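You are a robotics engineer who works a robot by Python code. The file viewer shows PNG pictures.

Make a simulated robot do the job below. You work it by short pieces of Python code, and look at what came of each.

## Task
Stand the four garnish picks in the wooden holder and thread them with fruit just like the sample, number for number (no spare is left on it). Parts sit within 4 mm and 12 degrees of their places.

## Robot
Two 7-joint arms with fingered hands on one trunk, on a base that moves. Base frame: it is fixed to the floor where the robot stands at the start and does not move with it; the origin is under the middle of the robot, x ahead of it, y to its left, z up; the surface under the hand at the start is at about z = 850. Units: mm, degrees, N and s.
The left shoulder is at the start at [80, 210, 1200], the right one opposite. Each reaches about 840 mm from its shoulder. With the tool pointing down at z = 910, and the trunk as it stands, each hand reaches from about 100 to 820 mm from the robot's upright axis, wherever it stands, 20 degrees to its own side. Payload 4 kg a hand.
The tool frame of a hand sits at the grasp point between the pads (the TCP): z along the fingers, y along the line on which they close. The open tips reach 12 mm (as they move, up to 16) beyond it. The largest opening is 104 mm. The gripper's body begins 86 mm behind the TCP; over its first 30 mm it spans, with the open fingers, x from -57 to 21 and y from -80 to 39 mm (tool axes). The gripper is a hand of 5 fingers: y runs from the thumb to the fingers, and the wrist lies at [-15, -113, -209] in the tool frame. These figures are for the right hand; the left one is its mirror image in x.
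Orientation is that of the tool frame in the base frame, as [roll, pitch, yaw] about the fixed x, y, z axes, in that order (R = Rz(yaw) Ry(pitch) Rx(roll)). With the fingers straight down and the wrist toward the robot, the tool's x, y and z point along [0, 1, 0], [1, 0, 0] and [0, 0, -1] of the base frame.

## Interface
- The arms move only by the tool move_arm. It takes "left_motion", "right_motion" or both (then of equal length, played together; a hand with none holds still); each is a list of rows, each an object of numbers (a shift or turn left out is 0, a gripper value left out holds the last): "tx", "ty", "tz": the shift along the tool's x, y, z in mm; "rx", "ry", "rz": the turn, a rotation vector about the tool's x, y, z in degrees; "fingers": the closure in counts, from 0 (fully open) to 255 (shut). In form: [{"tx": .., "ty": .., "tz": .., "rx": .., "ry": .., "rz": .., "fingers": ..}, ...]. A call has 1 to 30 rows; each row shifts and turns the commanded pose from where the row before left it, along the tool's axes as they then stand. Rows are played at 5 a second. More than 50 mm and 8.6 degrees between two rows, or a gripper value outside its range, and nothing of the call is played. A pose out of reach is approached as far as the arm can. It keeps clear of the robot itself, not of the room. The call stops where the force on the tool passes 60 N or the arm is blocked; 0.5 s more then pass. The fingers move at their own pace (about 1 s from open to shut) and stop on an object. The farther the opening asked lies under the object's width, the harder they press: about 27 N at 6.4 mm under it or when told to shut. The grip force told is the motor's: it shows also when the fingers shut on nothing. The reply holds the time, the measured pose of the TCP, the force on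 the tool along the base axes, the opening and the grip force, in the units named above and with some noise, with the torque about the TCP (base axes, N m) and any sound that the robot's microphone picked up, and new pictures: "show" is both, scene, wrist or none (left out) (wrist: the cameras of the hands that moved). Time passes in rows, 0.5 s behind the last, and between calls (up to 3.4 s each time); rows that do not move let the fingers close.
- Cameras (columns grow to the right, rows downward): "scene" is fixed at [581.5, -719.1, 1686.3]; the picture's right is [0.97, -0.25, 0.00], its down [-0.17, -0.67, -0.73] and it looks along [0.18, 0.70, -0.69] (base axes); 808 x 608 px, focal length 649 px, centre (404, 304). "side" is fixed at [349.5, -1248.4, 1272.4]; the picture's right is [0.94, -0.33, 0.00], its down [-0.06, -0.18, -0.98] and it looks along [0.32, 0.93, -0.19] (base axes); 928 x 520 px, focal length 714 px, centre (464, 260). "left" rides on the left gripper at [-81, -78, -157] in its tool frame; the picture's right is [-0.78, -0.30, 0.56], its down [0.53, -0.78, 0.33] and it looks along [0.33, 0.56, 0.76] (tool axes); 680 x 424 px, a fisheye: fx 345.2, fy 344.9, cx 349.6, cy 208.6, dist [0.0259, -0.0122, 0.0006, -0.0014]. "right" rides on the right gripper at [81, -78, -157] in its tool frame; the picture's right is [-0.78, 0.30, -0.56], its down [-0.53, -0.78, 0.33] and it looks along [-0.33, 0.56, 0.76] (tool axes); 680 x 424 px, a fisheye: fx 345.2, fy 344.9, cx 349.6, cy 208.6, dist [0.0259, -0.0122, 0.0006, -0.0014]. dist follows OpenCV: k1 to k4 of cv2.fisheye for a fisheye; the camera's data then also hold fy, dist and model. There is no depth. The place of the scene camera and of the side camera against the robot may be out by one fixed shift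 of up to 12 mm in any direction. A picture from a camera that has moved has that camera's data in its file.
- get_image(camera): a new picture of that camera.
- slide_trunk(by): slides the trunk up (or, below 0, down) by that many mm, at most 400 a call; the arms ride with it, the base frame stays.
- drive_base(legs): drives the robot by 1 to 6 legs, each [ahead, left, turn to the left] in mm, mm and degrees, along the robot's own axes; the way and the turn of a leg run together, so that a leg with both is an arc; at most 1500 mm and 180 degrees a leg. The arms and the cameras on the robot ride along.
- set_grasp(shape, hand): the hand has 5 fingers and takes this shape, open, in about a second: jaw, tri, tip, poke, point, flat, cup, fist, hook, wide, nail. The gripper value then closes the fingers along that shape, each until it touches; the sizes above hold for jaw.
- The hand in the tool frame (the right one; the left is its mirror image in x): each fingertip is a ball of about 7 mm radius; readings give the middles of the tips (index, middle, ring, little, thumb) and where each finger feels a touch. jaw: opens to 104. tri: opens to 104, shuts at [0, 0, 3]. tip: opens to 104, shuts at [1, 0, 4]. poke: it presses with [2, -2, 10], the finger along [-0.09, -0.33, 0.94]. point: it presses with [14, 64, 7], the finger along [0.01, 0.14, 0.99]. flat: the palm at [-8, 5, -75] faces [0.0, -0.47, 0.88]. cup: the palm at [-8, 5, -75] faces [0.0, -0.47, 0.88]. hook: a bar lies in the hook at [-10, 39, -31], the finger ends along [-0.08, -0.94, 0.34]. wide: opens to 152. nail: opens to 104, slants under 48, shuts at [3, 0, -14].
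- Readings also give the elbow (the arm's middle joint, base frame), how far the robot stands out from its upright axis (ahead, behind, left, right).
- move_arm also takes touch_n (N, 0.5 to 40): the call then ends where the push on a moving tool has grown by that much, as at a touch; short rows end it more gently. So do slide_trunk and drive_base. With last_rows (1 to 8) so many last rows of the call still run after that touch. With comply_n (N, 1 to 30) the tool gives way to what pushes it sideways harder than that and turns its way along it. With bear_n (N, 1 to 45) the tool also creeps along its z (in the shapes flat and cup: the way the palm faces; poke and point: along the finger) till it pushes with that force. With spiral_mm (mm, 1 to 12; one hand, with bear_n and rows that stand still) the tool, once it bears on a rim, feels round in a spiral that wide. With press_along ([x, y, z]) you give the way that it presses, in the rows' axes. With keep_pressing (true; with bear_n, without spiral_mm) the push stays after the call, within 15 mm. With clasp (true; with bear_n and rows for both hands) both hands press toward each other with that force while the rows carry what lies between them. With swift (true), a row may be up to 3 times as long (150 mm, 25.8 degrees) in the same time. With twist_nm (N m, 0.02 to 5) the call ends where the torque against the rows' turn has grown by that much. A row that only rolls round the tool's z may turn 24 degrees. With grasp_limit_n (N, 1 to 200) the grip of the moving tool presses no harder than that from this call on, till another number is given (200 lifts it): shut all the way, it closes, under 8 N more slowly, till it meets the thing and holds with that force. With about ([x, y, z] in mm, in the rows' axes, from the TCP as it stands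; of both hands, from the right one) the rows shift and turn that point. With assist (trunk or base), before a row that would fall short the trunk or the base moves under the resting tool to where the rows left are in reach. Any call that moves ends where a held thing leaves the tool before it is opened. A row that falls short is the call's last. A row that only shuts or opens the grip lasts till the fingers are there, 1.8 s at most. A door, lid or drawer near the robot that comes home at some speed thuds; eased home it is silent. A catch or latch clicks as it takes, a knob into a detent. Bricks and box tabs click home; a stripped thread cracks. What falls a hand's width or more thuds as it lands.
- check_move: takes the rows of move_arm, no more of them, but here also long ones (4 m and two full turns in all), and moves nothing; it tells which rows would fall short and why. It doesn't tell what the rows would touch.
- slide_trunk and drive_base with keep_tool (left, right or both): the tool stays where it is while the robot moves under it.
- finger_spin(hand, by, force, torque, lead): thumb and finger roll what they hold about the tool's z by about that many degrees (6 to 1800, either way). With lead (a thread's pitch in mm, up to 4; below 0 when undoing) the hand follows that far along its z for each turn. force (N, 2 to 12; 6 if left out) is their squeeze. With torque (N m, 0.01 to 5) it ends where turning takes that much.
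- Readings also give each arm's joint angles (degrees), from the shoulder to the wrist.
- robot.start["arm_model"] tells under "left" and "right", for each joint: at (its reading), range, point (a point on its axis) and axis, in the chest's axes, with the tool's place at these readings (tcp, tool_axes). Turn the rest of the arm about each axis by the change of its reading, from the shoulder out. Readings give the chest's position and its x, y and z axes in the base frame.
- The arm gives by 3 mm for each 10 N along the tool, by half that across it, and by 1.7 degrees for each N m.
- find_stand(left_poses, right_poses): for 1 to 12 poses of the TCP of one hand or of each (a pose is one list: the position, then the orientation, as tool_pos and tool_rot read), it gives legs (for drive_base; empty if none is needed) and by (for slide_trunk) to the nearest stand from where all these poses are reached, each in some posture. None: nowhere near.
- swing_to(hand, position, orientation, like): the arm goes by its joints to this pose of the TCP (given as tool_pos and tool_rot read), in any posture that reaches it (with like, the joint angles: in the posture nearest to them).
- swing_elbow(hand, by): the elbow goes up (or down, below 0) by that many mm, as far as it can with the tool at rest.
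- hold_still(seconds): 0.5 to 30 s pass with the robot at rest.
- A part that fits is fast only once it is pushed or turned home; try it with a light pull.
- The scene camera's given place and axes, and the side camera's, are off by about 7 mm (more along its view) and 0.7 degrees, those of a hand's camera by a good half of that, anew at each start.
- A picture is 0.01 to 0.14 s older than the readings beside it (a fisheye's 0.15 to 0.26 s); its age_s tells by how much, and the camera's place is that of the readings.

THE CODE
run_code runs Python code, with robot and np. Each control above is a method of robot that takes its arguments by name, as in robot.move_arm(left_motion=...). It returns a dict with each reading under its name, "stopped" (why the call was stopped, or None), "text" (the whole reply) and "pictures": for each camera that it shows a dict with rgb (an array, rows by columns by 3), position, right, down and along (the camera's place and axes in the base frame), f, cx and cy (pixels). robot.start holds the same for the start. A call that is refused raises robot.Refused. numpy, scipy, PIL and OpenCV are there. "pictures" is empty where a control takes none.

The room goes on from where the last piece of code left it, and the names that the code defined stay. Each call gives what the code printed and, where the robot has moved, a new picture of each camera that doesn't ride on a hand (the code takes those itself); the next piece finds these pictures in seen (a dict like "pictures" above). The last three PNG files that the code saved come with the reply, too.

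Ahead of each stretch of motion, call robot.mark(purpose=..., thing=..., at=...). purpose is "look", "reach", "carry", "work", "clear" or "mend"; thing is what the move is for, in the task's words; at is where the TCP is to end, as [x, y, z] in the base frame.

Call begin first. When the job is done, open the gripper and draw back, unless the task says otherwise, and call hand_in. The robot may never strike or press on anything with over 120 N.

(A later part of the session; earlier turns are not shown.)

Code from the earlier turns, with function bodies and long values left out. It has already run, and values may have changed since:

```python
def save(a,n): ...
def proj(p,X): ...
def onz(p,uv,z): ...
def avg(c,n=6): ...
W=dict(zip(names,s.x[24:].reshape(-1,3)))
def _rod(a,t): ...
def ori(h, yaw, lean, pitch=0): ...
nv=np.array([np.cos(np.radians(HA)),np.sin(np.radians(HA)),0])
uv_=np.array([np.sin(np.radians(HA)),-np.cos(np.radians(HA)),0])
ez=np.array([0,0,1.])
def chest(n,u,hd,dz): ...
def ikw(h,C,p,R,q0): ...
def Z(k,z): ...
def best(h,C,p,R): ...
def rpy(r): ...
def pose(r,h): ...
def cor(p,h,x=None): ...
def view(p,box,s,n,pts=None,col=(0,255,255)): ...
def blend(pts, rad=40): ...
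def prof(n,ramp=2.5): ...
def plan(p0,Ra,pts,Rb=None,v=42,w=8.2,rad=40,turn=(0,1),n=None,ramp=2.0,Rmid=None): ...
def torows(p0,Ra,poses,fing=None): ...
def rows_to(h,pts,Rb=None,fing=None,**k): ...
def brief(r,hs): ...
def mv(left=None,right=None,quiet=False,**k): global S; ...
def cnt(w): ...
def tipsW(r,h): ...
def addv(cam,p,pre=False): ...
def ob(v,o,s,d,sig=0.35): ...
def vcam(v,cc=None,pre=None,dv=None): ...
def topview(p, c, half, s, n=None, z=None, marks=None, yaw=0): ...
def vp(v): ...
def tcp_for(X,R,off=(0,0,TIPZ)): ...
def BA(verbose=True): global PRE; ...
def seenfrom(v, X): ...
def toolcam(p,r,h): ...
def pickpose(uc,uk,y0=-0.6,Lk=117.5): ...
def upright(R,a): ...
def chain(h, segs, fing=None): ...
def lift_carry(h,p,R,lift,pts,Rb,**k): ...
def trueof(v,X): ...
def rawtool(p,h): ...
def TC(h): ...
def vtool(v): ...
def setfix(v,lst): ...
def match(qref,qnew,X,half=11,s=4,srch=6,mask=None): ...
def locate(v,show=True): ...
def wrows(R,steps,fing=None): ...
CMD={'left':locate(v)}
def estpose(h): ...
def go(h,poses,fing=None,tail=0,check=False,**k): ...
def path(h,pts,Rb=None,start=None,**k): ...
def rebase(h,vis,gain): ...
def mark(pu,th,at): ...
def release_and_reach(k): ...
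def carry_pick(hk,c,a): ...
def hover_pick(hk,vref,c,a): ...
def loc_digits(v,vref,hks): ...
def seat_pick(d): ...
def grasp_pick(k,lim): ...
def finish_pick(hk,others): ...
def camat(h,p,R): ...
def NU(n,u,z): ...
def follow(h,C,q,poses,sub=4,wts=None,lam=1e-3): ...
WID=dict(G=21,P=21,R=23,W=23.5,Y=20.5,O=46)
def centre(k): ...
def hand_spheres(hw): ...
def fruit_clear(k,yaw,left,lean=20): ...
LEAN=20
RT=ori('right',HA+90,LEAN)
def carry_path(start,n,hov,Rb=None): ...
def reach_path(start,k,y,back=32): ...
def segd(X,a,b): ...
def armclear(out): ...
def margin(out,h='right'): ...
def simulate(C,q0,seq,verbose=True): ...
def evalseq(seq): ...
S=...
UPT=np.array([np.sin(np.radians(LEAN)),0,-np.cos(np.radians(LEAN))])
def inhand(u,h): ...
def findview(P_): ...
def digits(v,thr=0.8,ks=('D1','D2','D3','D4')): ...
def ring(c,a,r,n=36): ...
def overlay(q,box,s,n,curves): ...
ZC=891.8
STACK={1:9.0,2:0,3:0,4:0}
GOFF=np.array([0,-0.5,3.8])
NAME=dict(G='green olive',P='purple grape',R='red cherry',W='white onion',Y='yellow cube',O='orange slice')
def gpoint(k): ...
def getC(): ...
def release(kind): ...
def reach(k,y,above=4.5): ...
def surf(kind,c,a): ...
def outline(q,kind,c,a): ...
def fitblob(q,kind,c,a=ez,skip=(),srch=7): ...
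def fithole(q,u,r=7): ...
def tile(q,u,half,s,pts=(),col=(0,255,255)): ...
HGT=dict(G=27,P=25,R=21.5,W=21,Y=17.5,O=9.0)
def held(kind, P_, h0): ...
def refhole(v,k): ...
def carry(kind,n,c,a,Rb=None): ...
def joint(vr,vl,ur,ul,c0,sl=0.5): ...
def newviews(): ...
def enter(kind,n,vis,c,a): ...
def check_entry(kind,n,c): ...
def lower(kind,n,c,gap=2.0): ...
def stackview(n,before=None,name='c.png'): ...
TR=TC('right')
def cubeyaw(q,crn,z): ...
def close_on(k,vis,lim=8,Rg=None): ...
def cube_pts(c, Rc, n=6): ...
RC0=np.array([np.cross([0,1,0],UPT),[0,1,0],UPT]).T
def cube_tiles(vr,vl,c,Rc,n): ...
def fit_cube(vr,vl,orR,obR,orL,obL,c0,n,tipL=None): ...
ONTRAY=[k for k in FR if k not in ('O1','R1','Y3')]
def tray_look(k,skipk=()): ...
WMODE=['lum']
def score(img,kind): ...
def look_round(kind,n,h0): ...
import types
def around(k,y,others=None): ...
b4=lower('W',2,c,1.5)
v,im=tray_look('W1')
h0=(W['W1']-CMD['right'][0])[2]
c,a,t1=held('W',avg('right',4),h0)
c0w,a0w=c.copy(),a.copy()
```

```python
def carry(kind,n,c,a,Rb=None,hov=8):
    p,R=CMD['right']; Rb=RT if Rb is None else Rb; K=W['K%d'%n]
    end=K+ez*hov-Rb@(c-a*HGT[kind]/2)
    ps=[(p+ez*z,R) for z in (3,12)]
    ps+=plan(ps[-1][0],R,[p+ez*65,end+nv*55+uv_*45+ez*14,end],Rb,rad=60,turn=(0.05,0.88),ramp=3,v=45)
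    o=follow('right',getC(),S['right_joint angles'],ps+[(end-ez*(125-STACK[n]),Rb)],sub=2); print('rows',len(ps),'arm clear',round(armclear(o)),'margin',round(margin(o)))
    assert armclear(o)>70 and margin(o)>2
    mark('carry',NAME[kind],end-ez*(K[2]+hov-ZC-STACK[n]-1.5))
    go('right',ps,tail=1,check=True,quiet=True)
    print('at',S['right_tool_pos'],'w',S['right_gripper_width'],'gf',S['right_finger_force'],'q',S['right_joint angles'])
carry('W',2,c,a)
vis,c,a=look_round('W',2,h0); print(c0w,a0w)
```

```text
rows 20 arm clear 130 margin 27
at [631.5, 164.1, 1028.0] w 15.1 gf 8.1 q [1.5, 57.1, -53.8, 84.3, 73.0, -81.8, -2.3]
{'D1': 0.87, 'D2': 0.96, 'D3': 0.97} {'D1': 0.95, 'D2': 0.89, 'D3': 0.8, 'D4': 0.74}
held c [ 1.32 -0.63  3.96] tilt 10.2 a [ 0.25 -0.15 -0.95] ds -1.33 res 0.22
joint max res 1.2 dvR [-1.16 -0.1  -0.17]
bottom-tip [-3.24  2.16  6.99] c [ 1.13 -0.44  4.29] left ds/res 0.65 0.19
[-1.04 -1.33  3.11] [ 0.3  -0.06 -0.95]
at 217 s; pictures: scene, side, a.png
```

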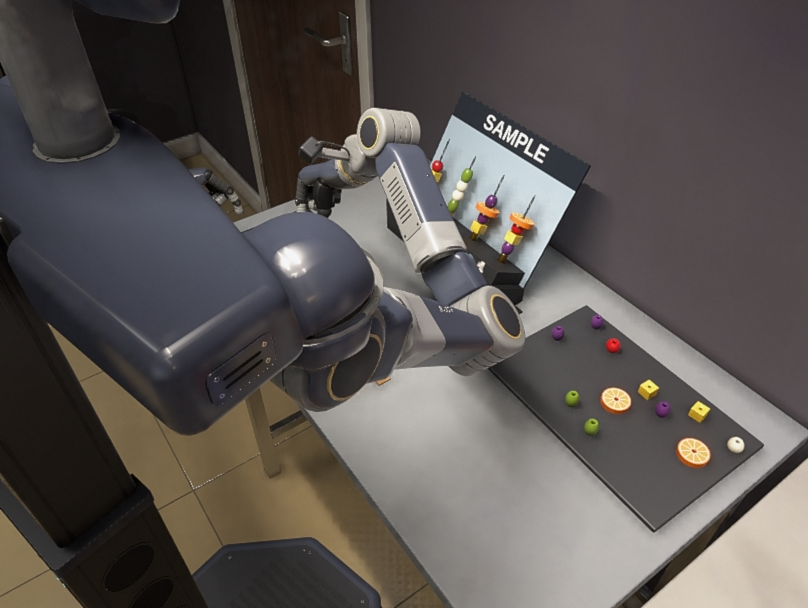

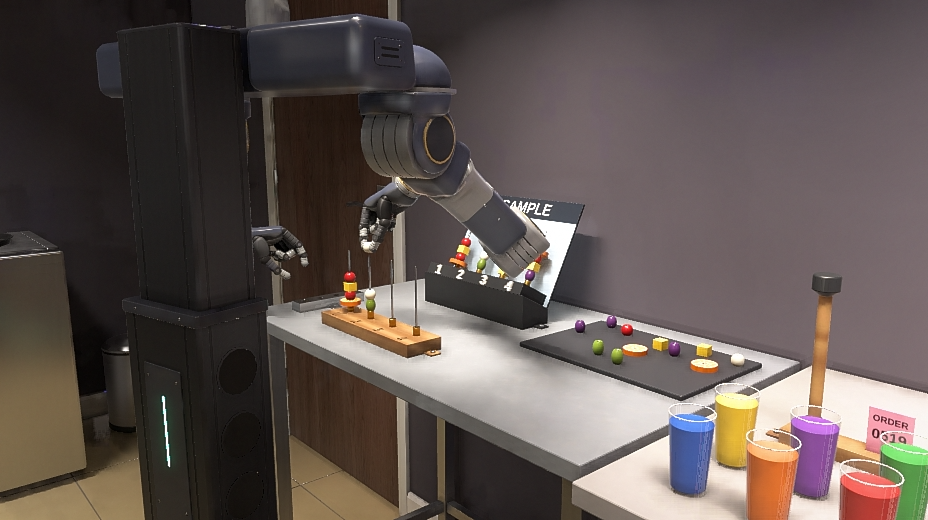

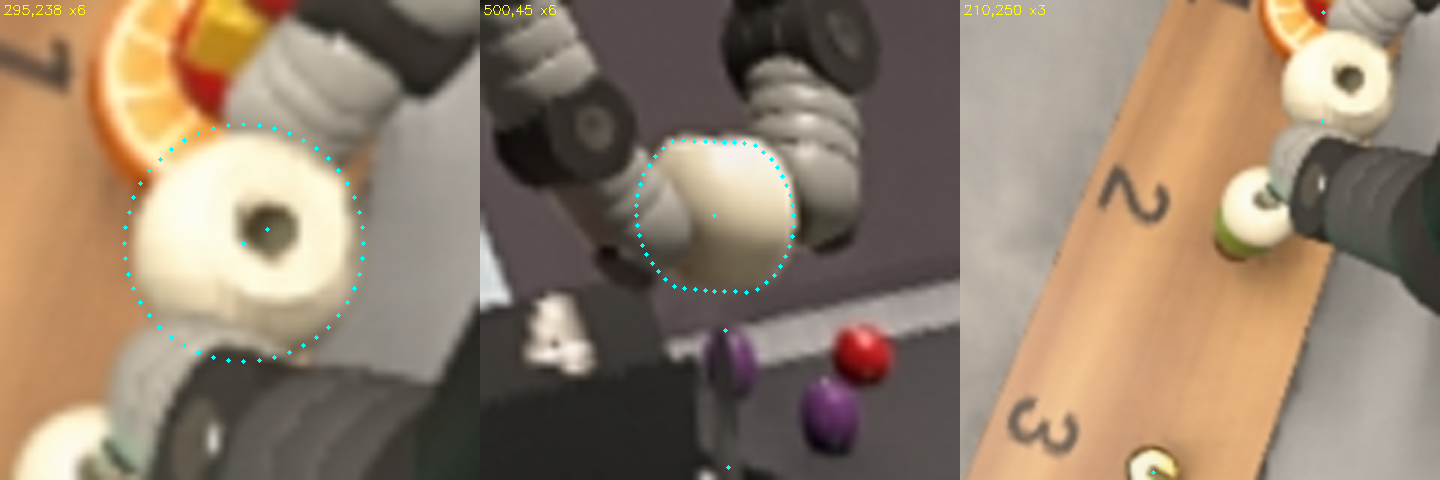

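```python
a=(a+np.array([0.045,0.04,0])); a/=np.linalg.norm(a); c=c+np.array([-0.3,-0.15,-0.1])
enter('W',2,vis,c,a)
WMODE[0]='blue'; d=check_entry('W',2,c); WMODE[0]='lum'
```

```text
vis-cmd [ 0.12  1.51 -0.77] [-0.12  0.15  0.02]
entered: F [-0.6, 0.4, -0.8] w 15.1 gf 7.9
moved in hand px 0.6 0.2
at 219 s; pictures: scene, side, b.png
```

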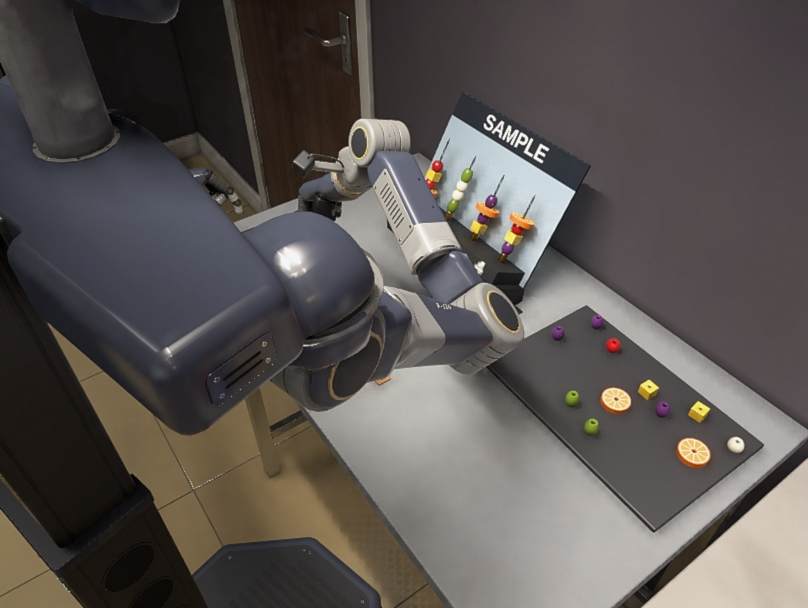

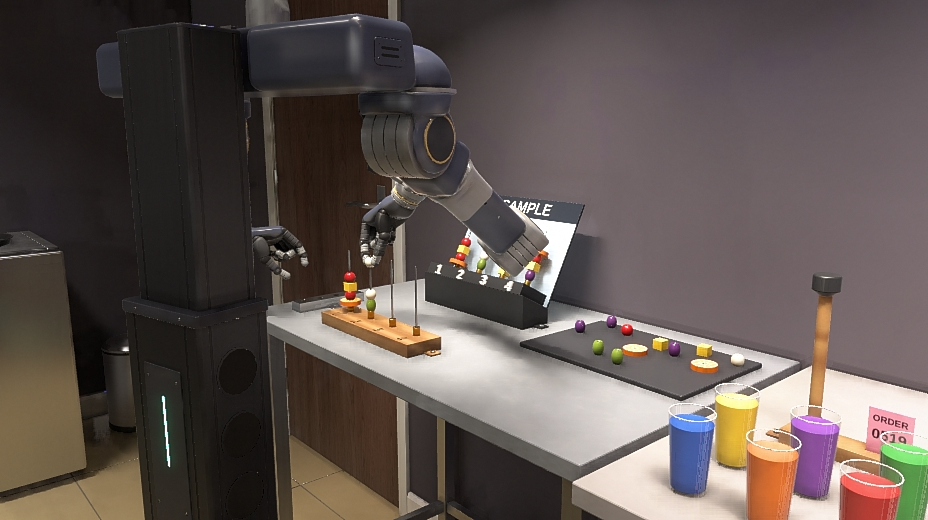

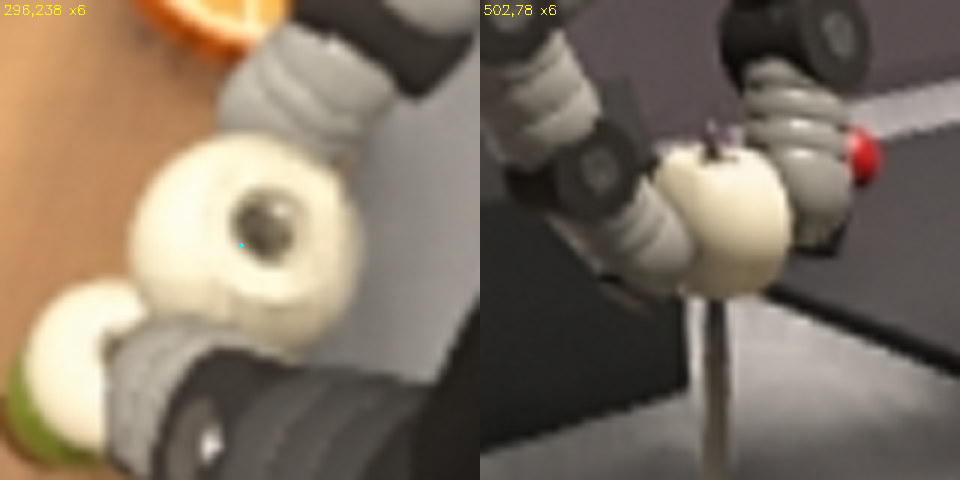

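```python
b4=lower('W',2,c,1.0)
release('W')
g,Rg=reach('G2',45)
stackview(2,b4)
v,im=tray_look('G2'); save(im,'a.png')
```

```text
lowered: F [-0.4, -0.7, 0.7] gf 8.2 [631.2, 163.6, 951.9]
released: w 34.8 gf 0.1
rows 17 arm clear 141 margin 23 elbow z 977
at [978.9, -159.4, 883.6] q [73.0, 27.1, -49.6, 88.3, 53.8, -79.9, -21.0] F [-0.8, 0.3, 0.7] w 34.6
dv [ 1.74 -0.46 -0.77 -0.16  0.02  0.08] {'G2': 0.3, 'P1': 0.3, 'P2': 0.3}
{'G2': [-0.52, 0.21]}
target in tool [-0.28  0.87  5.7 ]
at 227 s; pictures: scene, side, c.png, a.png
```

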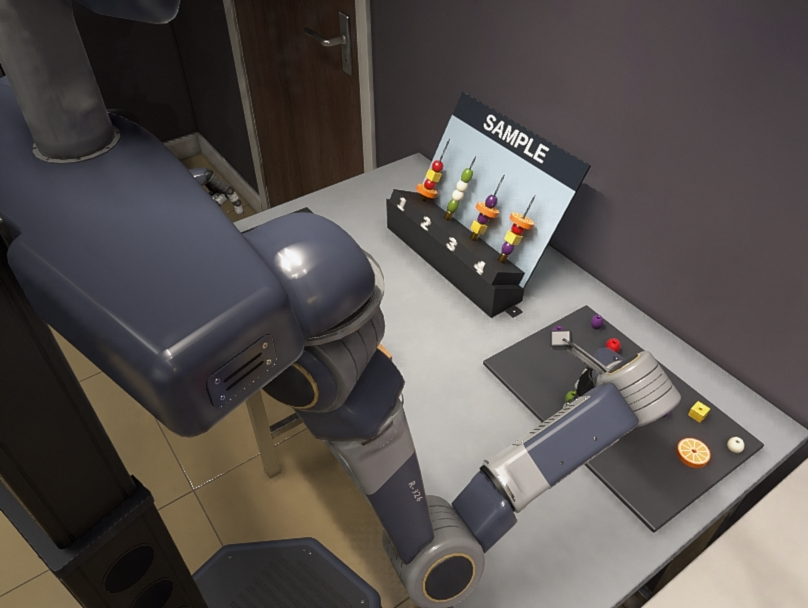

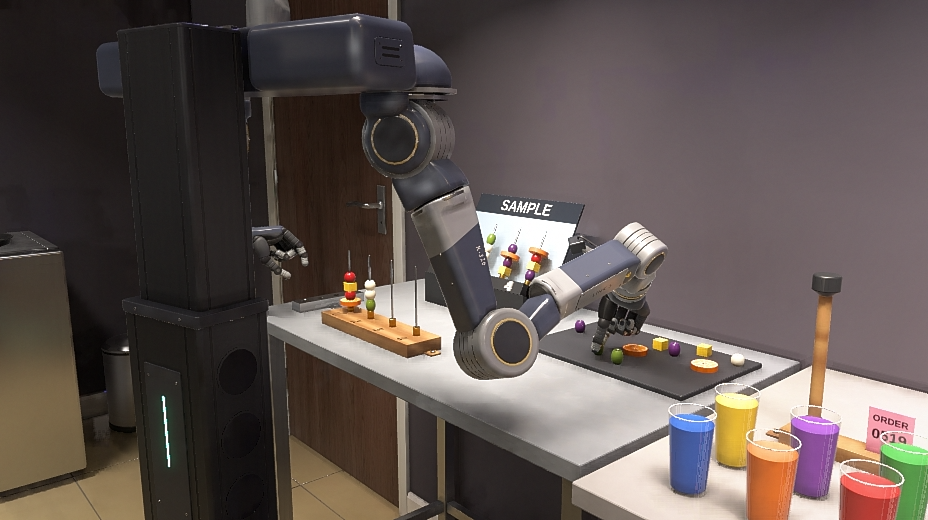

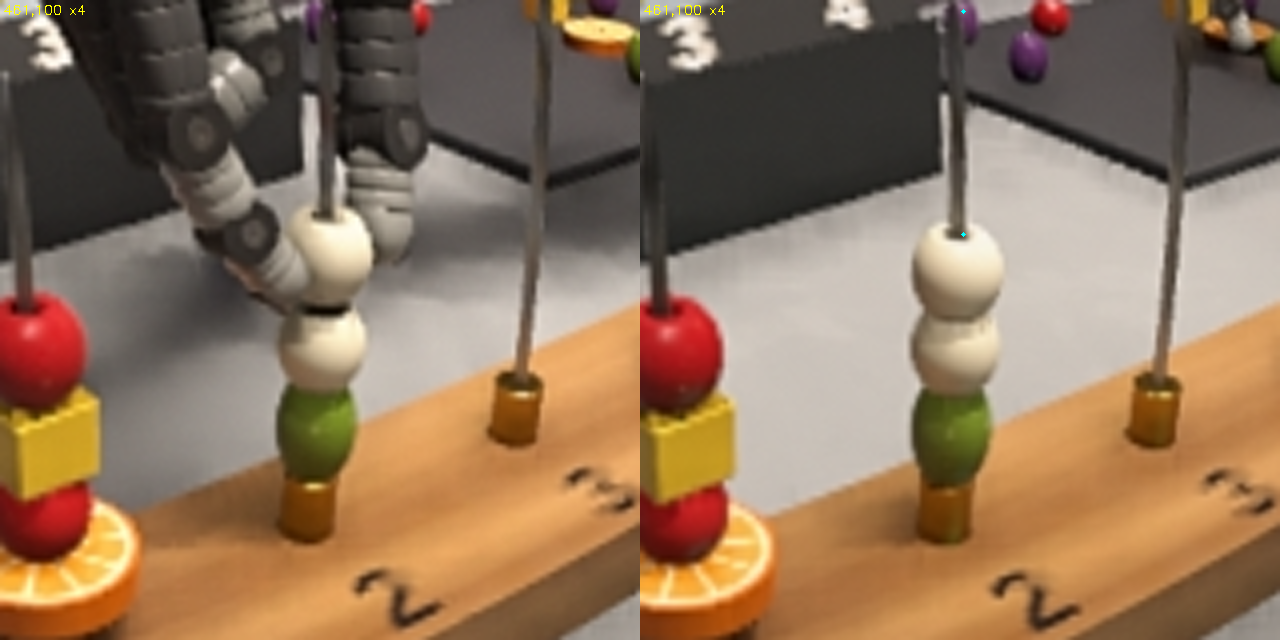

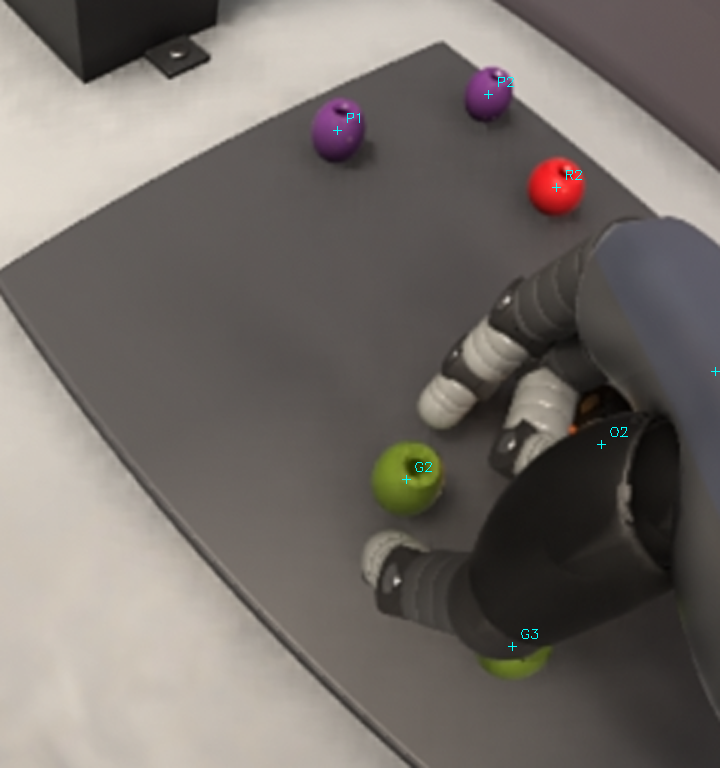

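```python
close_on('G2',vtool(v))
h0=(W['G2']-CMD['right'][0])[2]; print('h0',h0)
c,a,t1=held('G',avg('right',4),h0); ONTRAY.remove('G2'); save(t1,'a.png')
```

```text
vis-cmd [ 0.58 -1.77  0.97] [-0.18 -0.07  0.23]
grip w 14.8 gf 6.9 touch [[-1.1, 9.0, 3.9], None, None, None, [-1.3, -10.9, 3.5]] F [0.0, 0.2, 0.0]
h0 -3.2724690160823684
held c [-1.97 -1.68  2.77] tilt 1.6 a [ 0.33 -0.03 -0.94] ds -0.63 res 0.24
at 228 s; pictures: scene, side, a.png
```

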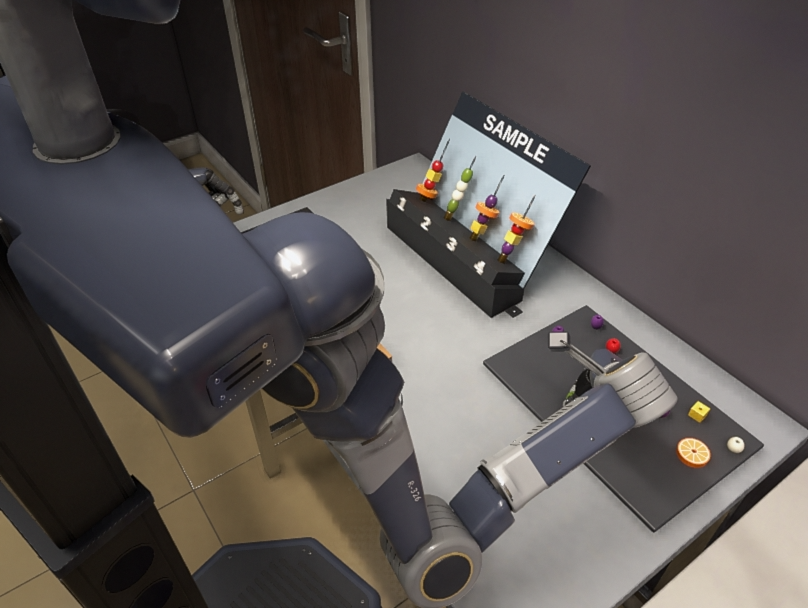

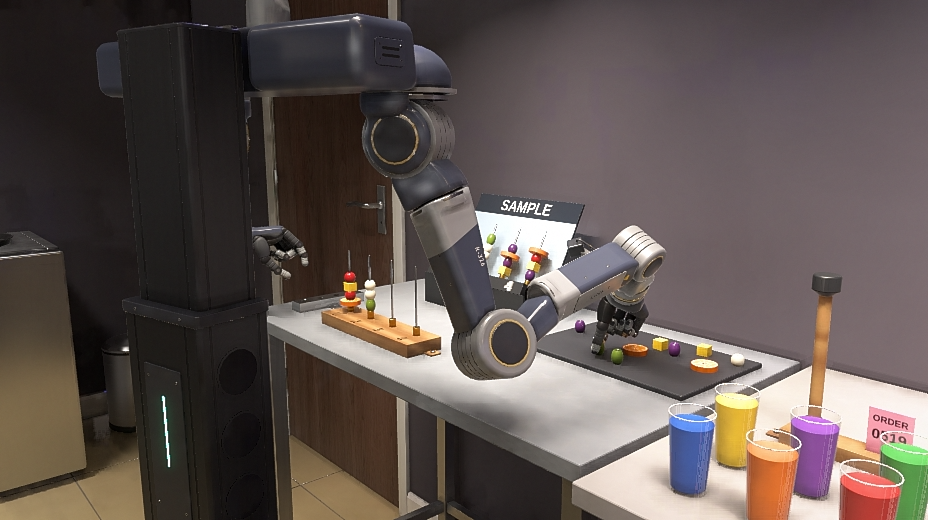

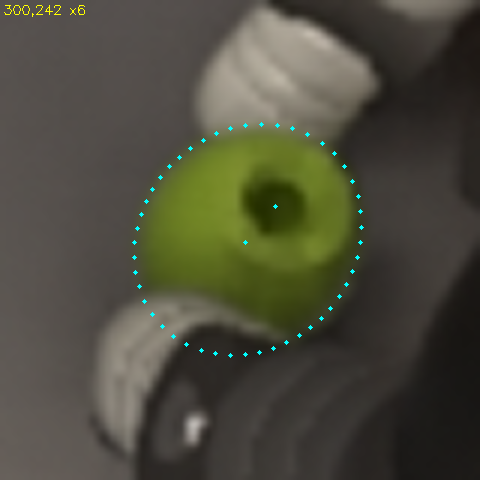

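```python
carry('G',2,c,a)
vis,c,a=look_round('G',2,h0)
```

```text
rows 17 arm clear 147 margin 25
at [627.9, 165.1, 1031.6] w 13.9 gf 3.9 q [2.2, 59.0, -56.2, 84.6, 74.4, -80.2, -1.0]
{'D1': 0.89, 'D2': 0.96, 'D3': 0.97} {'D1': 0.95, 'D2': 0.89, 'D3': 0.81, 'D4': 0.74}
held c [-2.53 -1.    2.56] tilt 0.7 a [ 0.33  0.01 -0.94] ds -0.62 res 0.14
joint max res 1.2 dvR [-1.25  0.   -0.83]
bottom-tip [-0.69  4.02  7.19] c [-2.96 -0.62  3.44] left ds/res -0.96 0.22
at 233 s; pictures: scene, side, a.png
```

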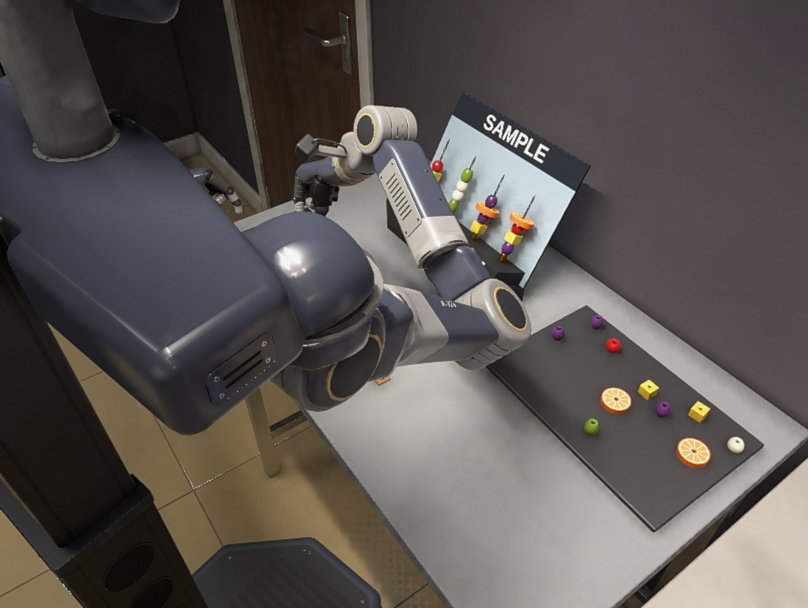

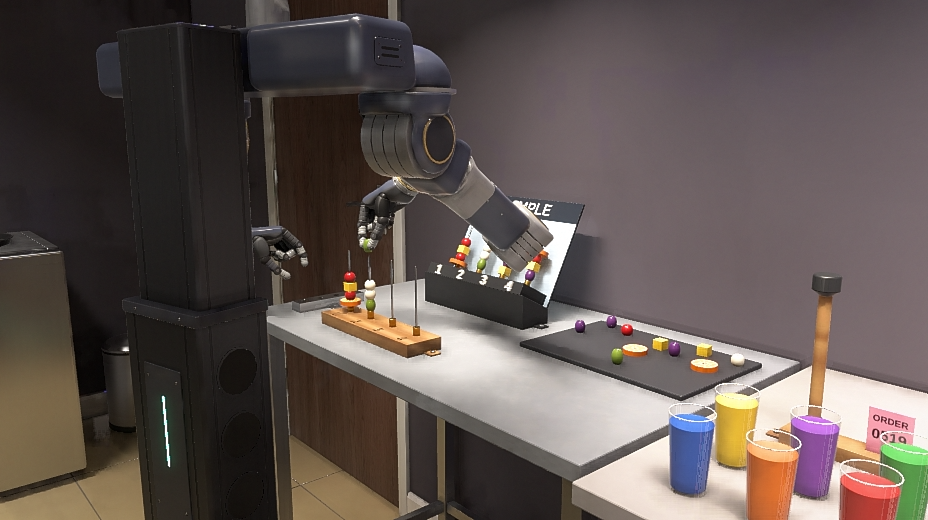

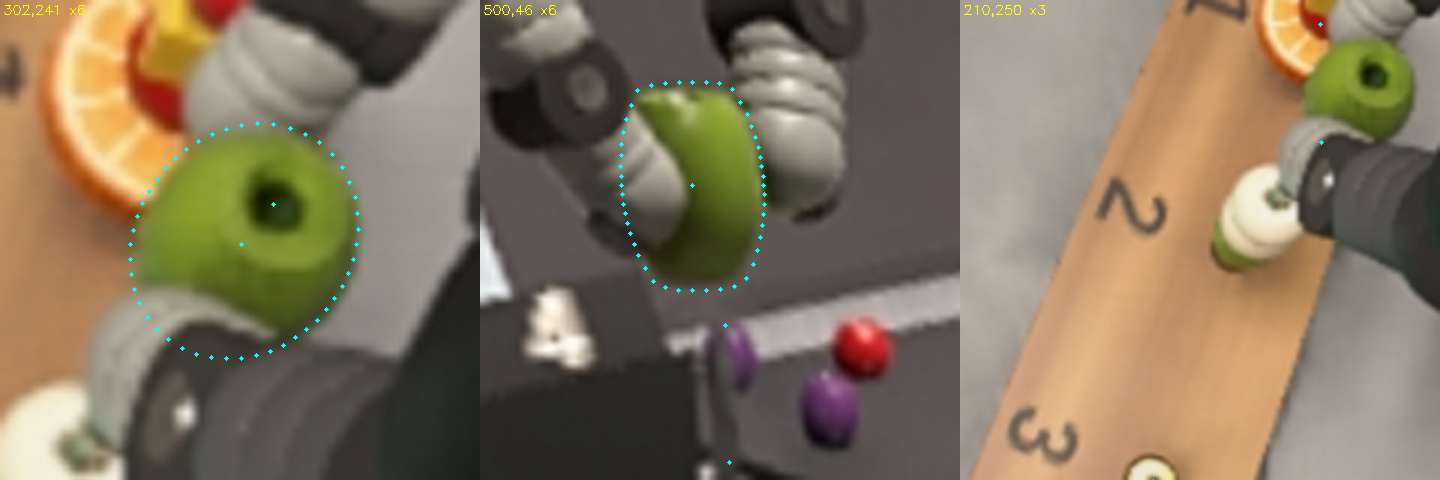

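```python
enter('G',2,vis,c,a)
d=check_entry('G',2,c)
```

```text
vis-cmd [-1.19  3.21  0.16] [ 0.04 -0.26 -0.16]
entered: F [0.5, -0.5, -0.9] w 13.9 gf 3.7
moved in hand px 0.3 0.15
at 235 s; pictures: scene, side, b.png
```

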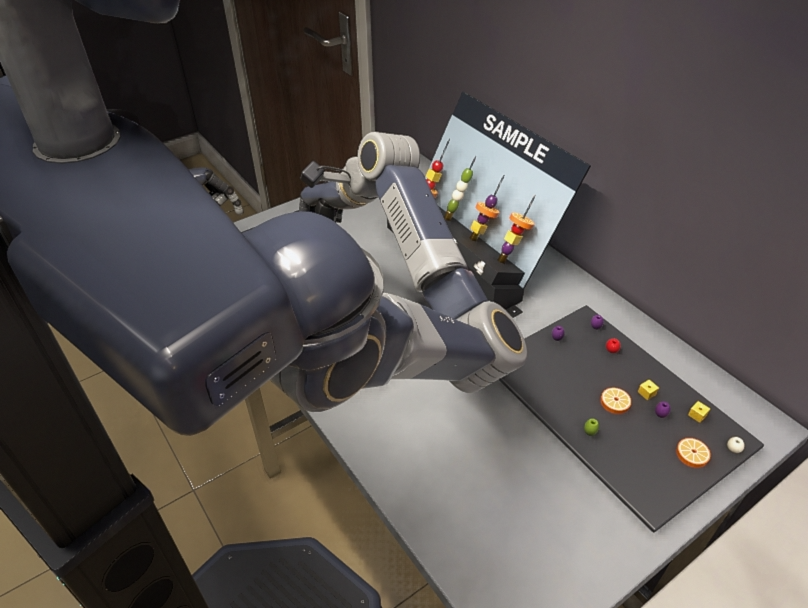

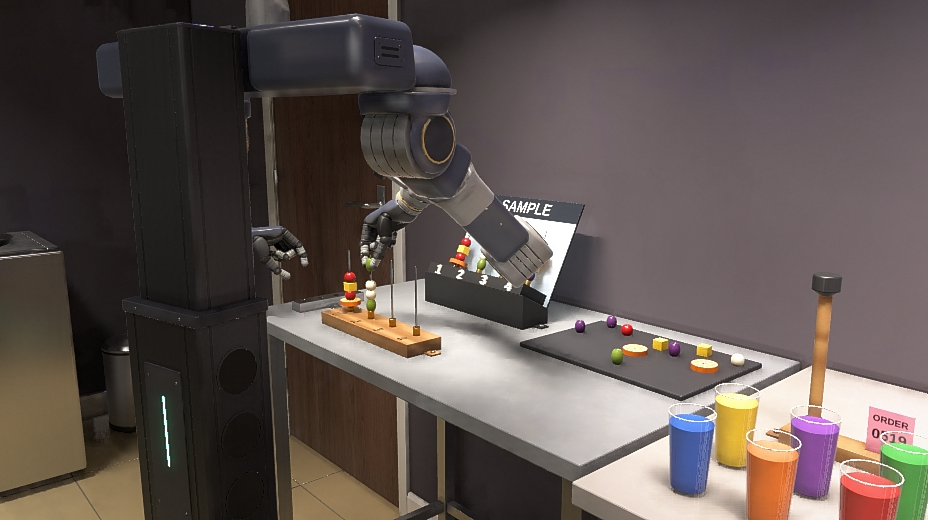

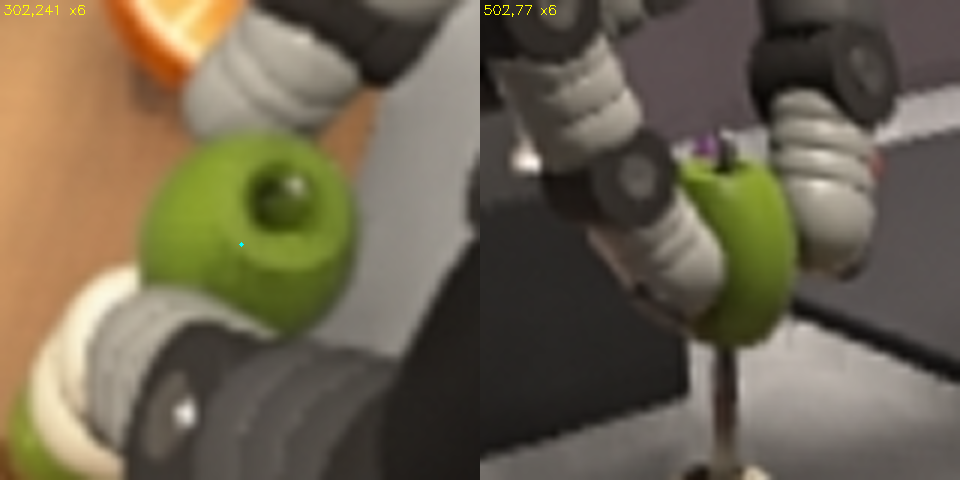

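```python
b4=lower('G',2,c,1.0)
release('G')
g,Rg=reach('Y2',29)
stackview(2,b4)
v,im=tray_look('Y2'); save(im,'a.png')
PR=dict(TR); PR['rgb']=v['img']; save(view(PR,(300,250,370,320),14,None,{}),'b.png')
```

```text
lowered: F [0.2, 0.3, 0.3] gf 4.0 [630.0, 160.9, 974.2]
released: w 32.5 gf 0.1
rows 21 arm clear 153 margin 22 elbow z 1007
at [1155.4, -225.1, 875.7] q [58.2, 50.7, -37.7, 46.5, 61.8, -64.5, -25.1] F [0.1, -0.2, 0.1] w 32.9
dv [ 0.29  0.97  0.15 -0.03  0.    0.12] {'P2': 0.2, 'P3': 0.2, 'R2': 0.2, 'O2': 1.2}
{}
target in tool [-0.21 -0.42  3.15]
at 243 s; pictures: scene, side, c.png, a.png, b.png
```

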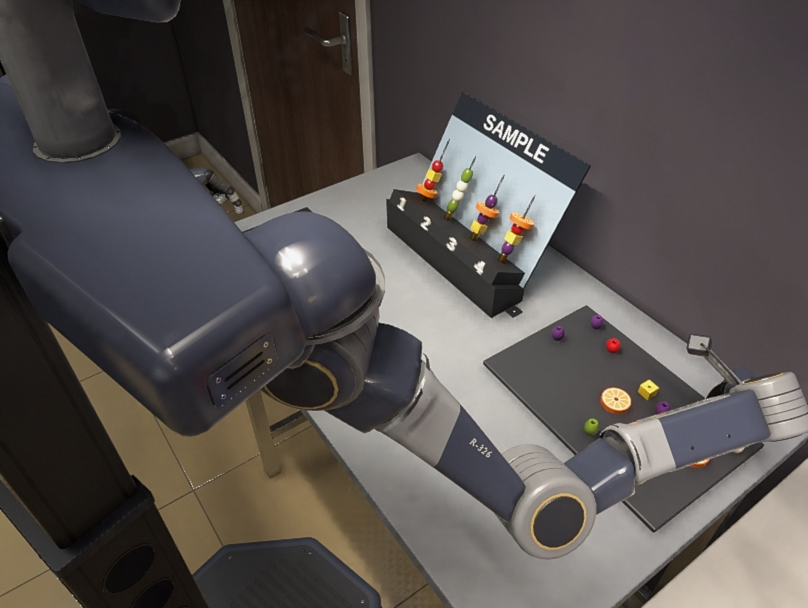

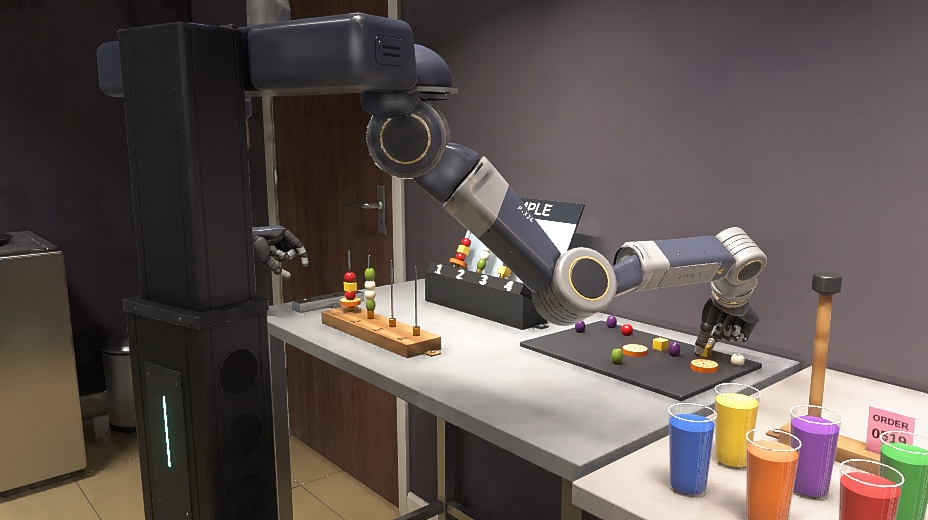

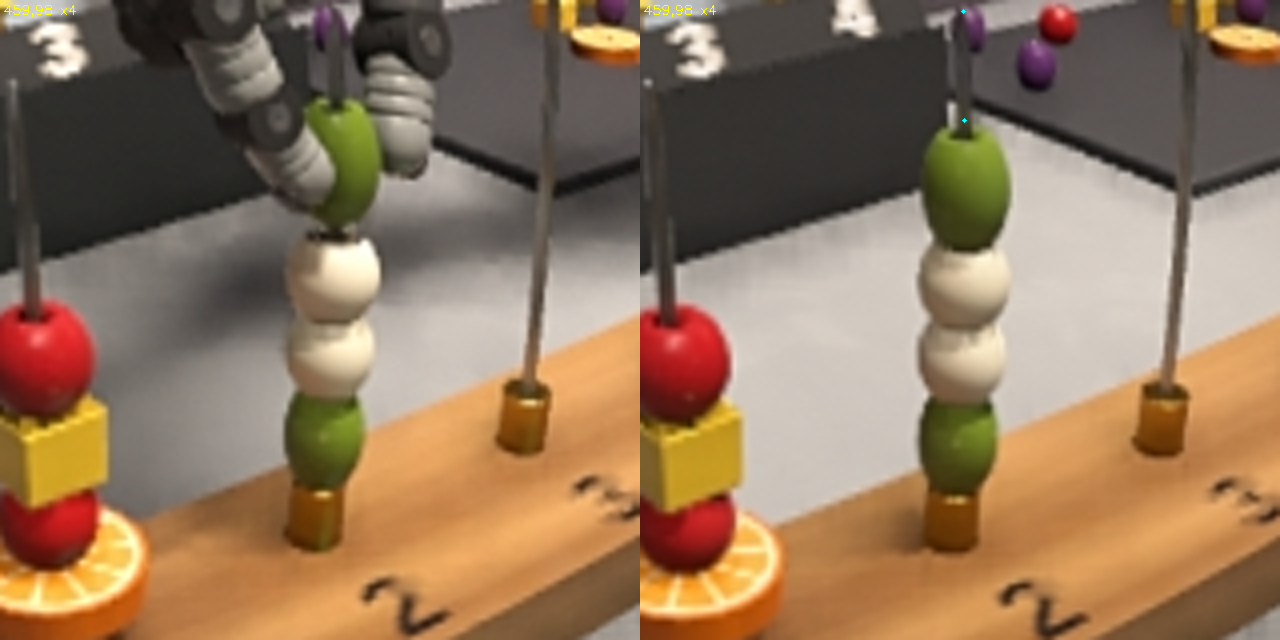

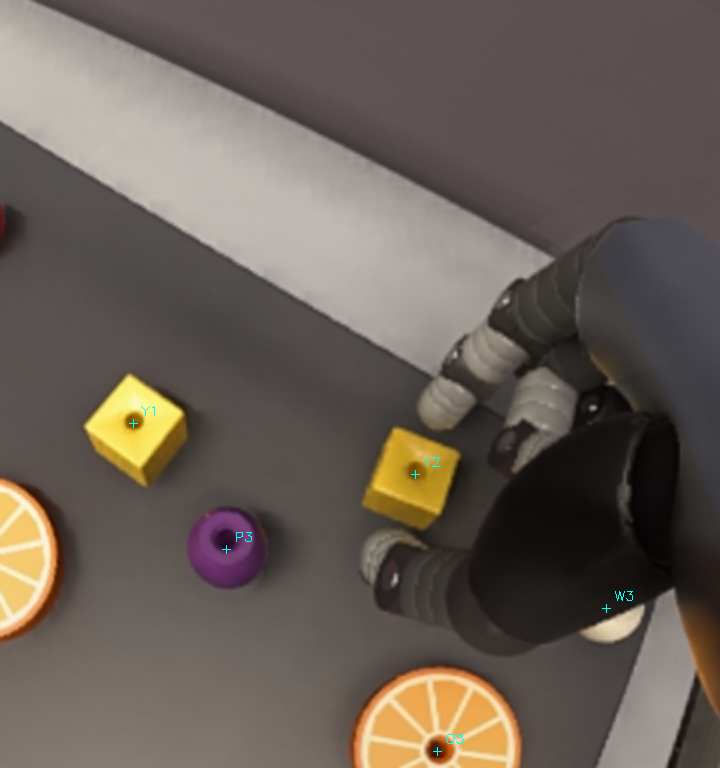

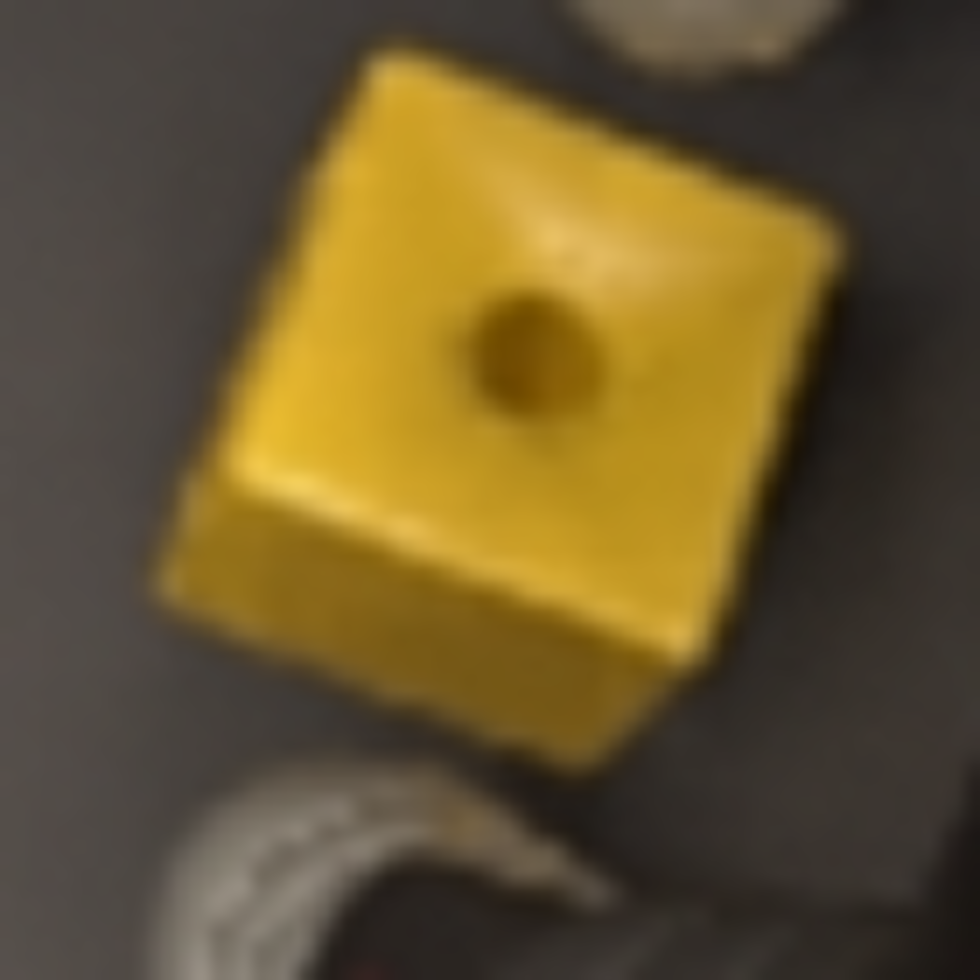

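```python
crn=np.array([(378,32),(856,224),(700,678),(218,482)])/14+[300,250]
q0=vp(v); print('pred',proj(q0,W['Y2']),'seen',crn.mean(0))
W['Y2']=onz(q0,crn.mean(0),W['Y2'][2]); print(W['Y2'])
yw,Xc=cubeyaw(q0,crn,W['Y2'][2]); print(yw,Xc)
assert abs(yw-29)<6
close_on('Y2',vtool(v),8,ori('right',yw,LEAN))
h0=(W['Y2']-CMD['right'][0])[2]; print('h0',h0); ONTRAY.remove('Y2')
PR=dict(TR); PR['rgb']=avg('right',4)['rgb']; save(view(PR,(300,250,370,320),14,None,{}),'b.png')
```

```text
pred [337.7  277.12] seen [338.43 275.29]
[1155.18 -222.8   877.26]
sides [20.77 20.62 19.97 20.34]
28.91150896799323 [1155.37 -222.75  877.26]
vis-cmd [ 0.79 -0.57 -1.47] [ 0.09 -0.11  0.13]
grip w 14.9 gf 7.5 touch [[1.5, 9.2, 4.4], None, None, None, [0.4, -11.7, 3.0]] F [-0.5, -0.4, 0.0]
h0 3.386591056018119
at 244 s; pictures: scene, side, b.png
```

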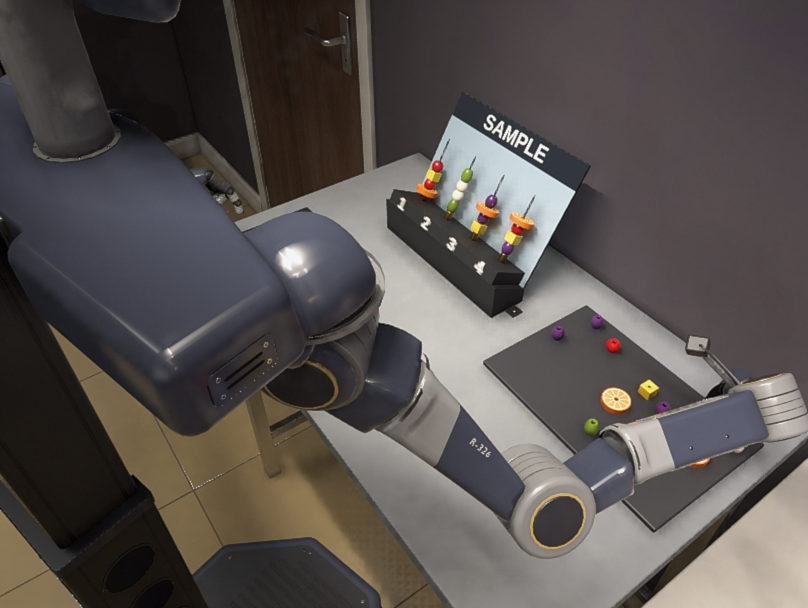

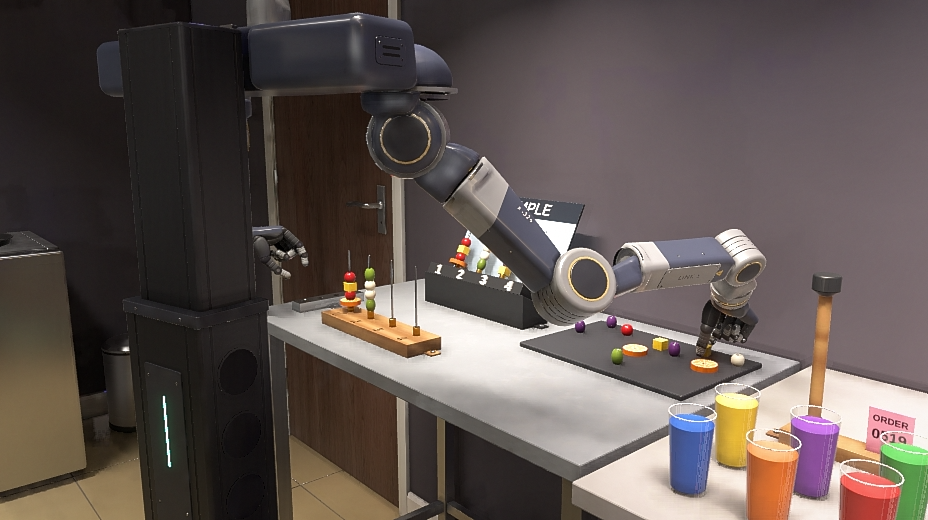

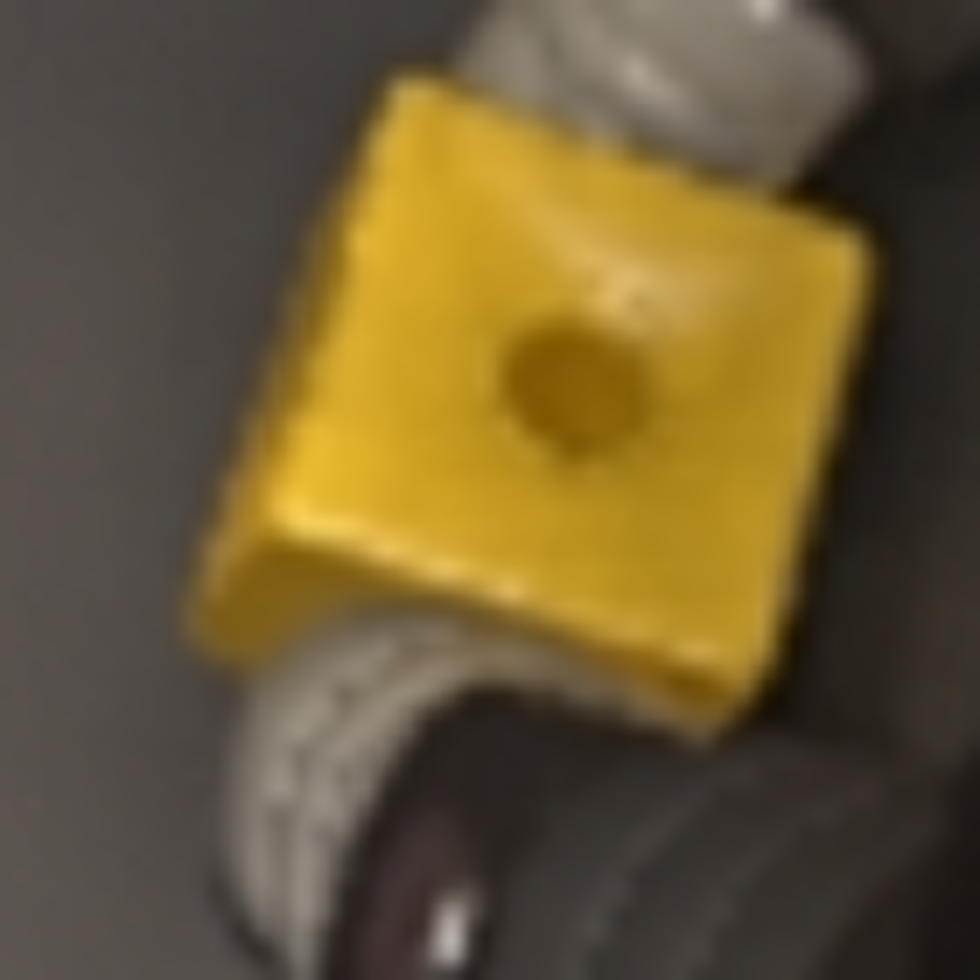

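```python
crn=np.array([(398,66),(882,226),(762,696),(264,530)])/14+[300,250]
c=inhand(crn.mean(0),h0)-UPT*HGT['Y']/2; a=UPT; print(c)
carry('Y',3,c,a)
vr,vl=newviews(); cube_tiles(vr,vl,c,RC0,3)
```

```text
[-0.98 -1.42  4.87]
rows 20 arm clear 124 margin 20
at [659.8, 91.9, 1029.3] w 14.8 gf 8.2 q [16.2, 52.1, -56.7, 97.7, 75.7, -87.5, -3.0]
{'D1': 0.87, 'D2': 0.94, 'D3': 0.96, 'D4': 0.95} {'D1': 0.94, 'D2': 0.89, 'D3': 0.79, 'D4': 0.74}
bottom-tip [ 0.31 -0.6   8.58]
at 249 s; pictures: scene, side, a.png
```

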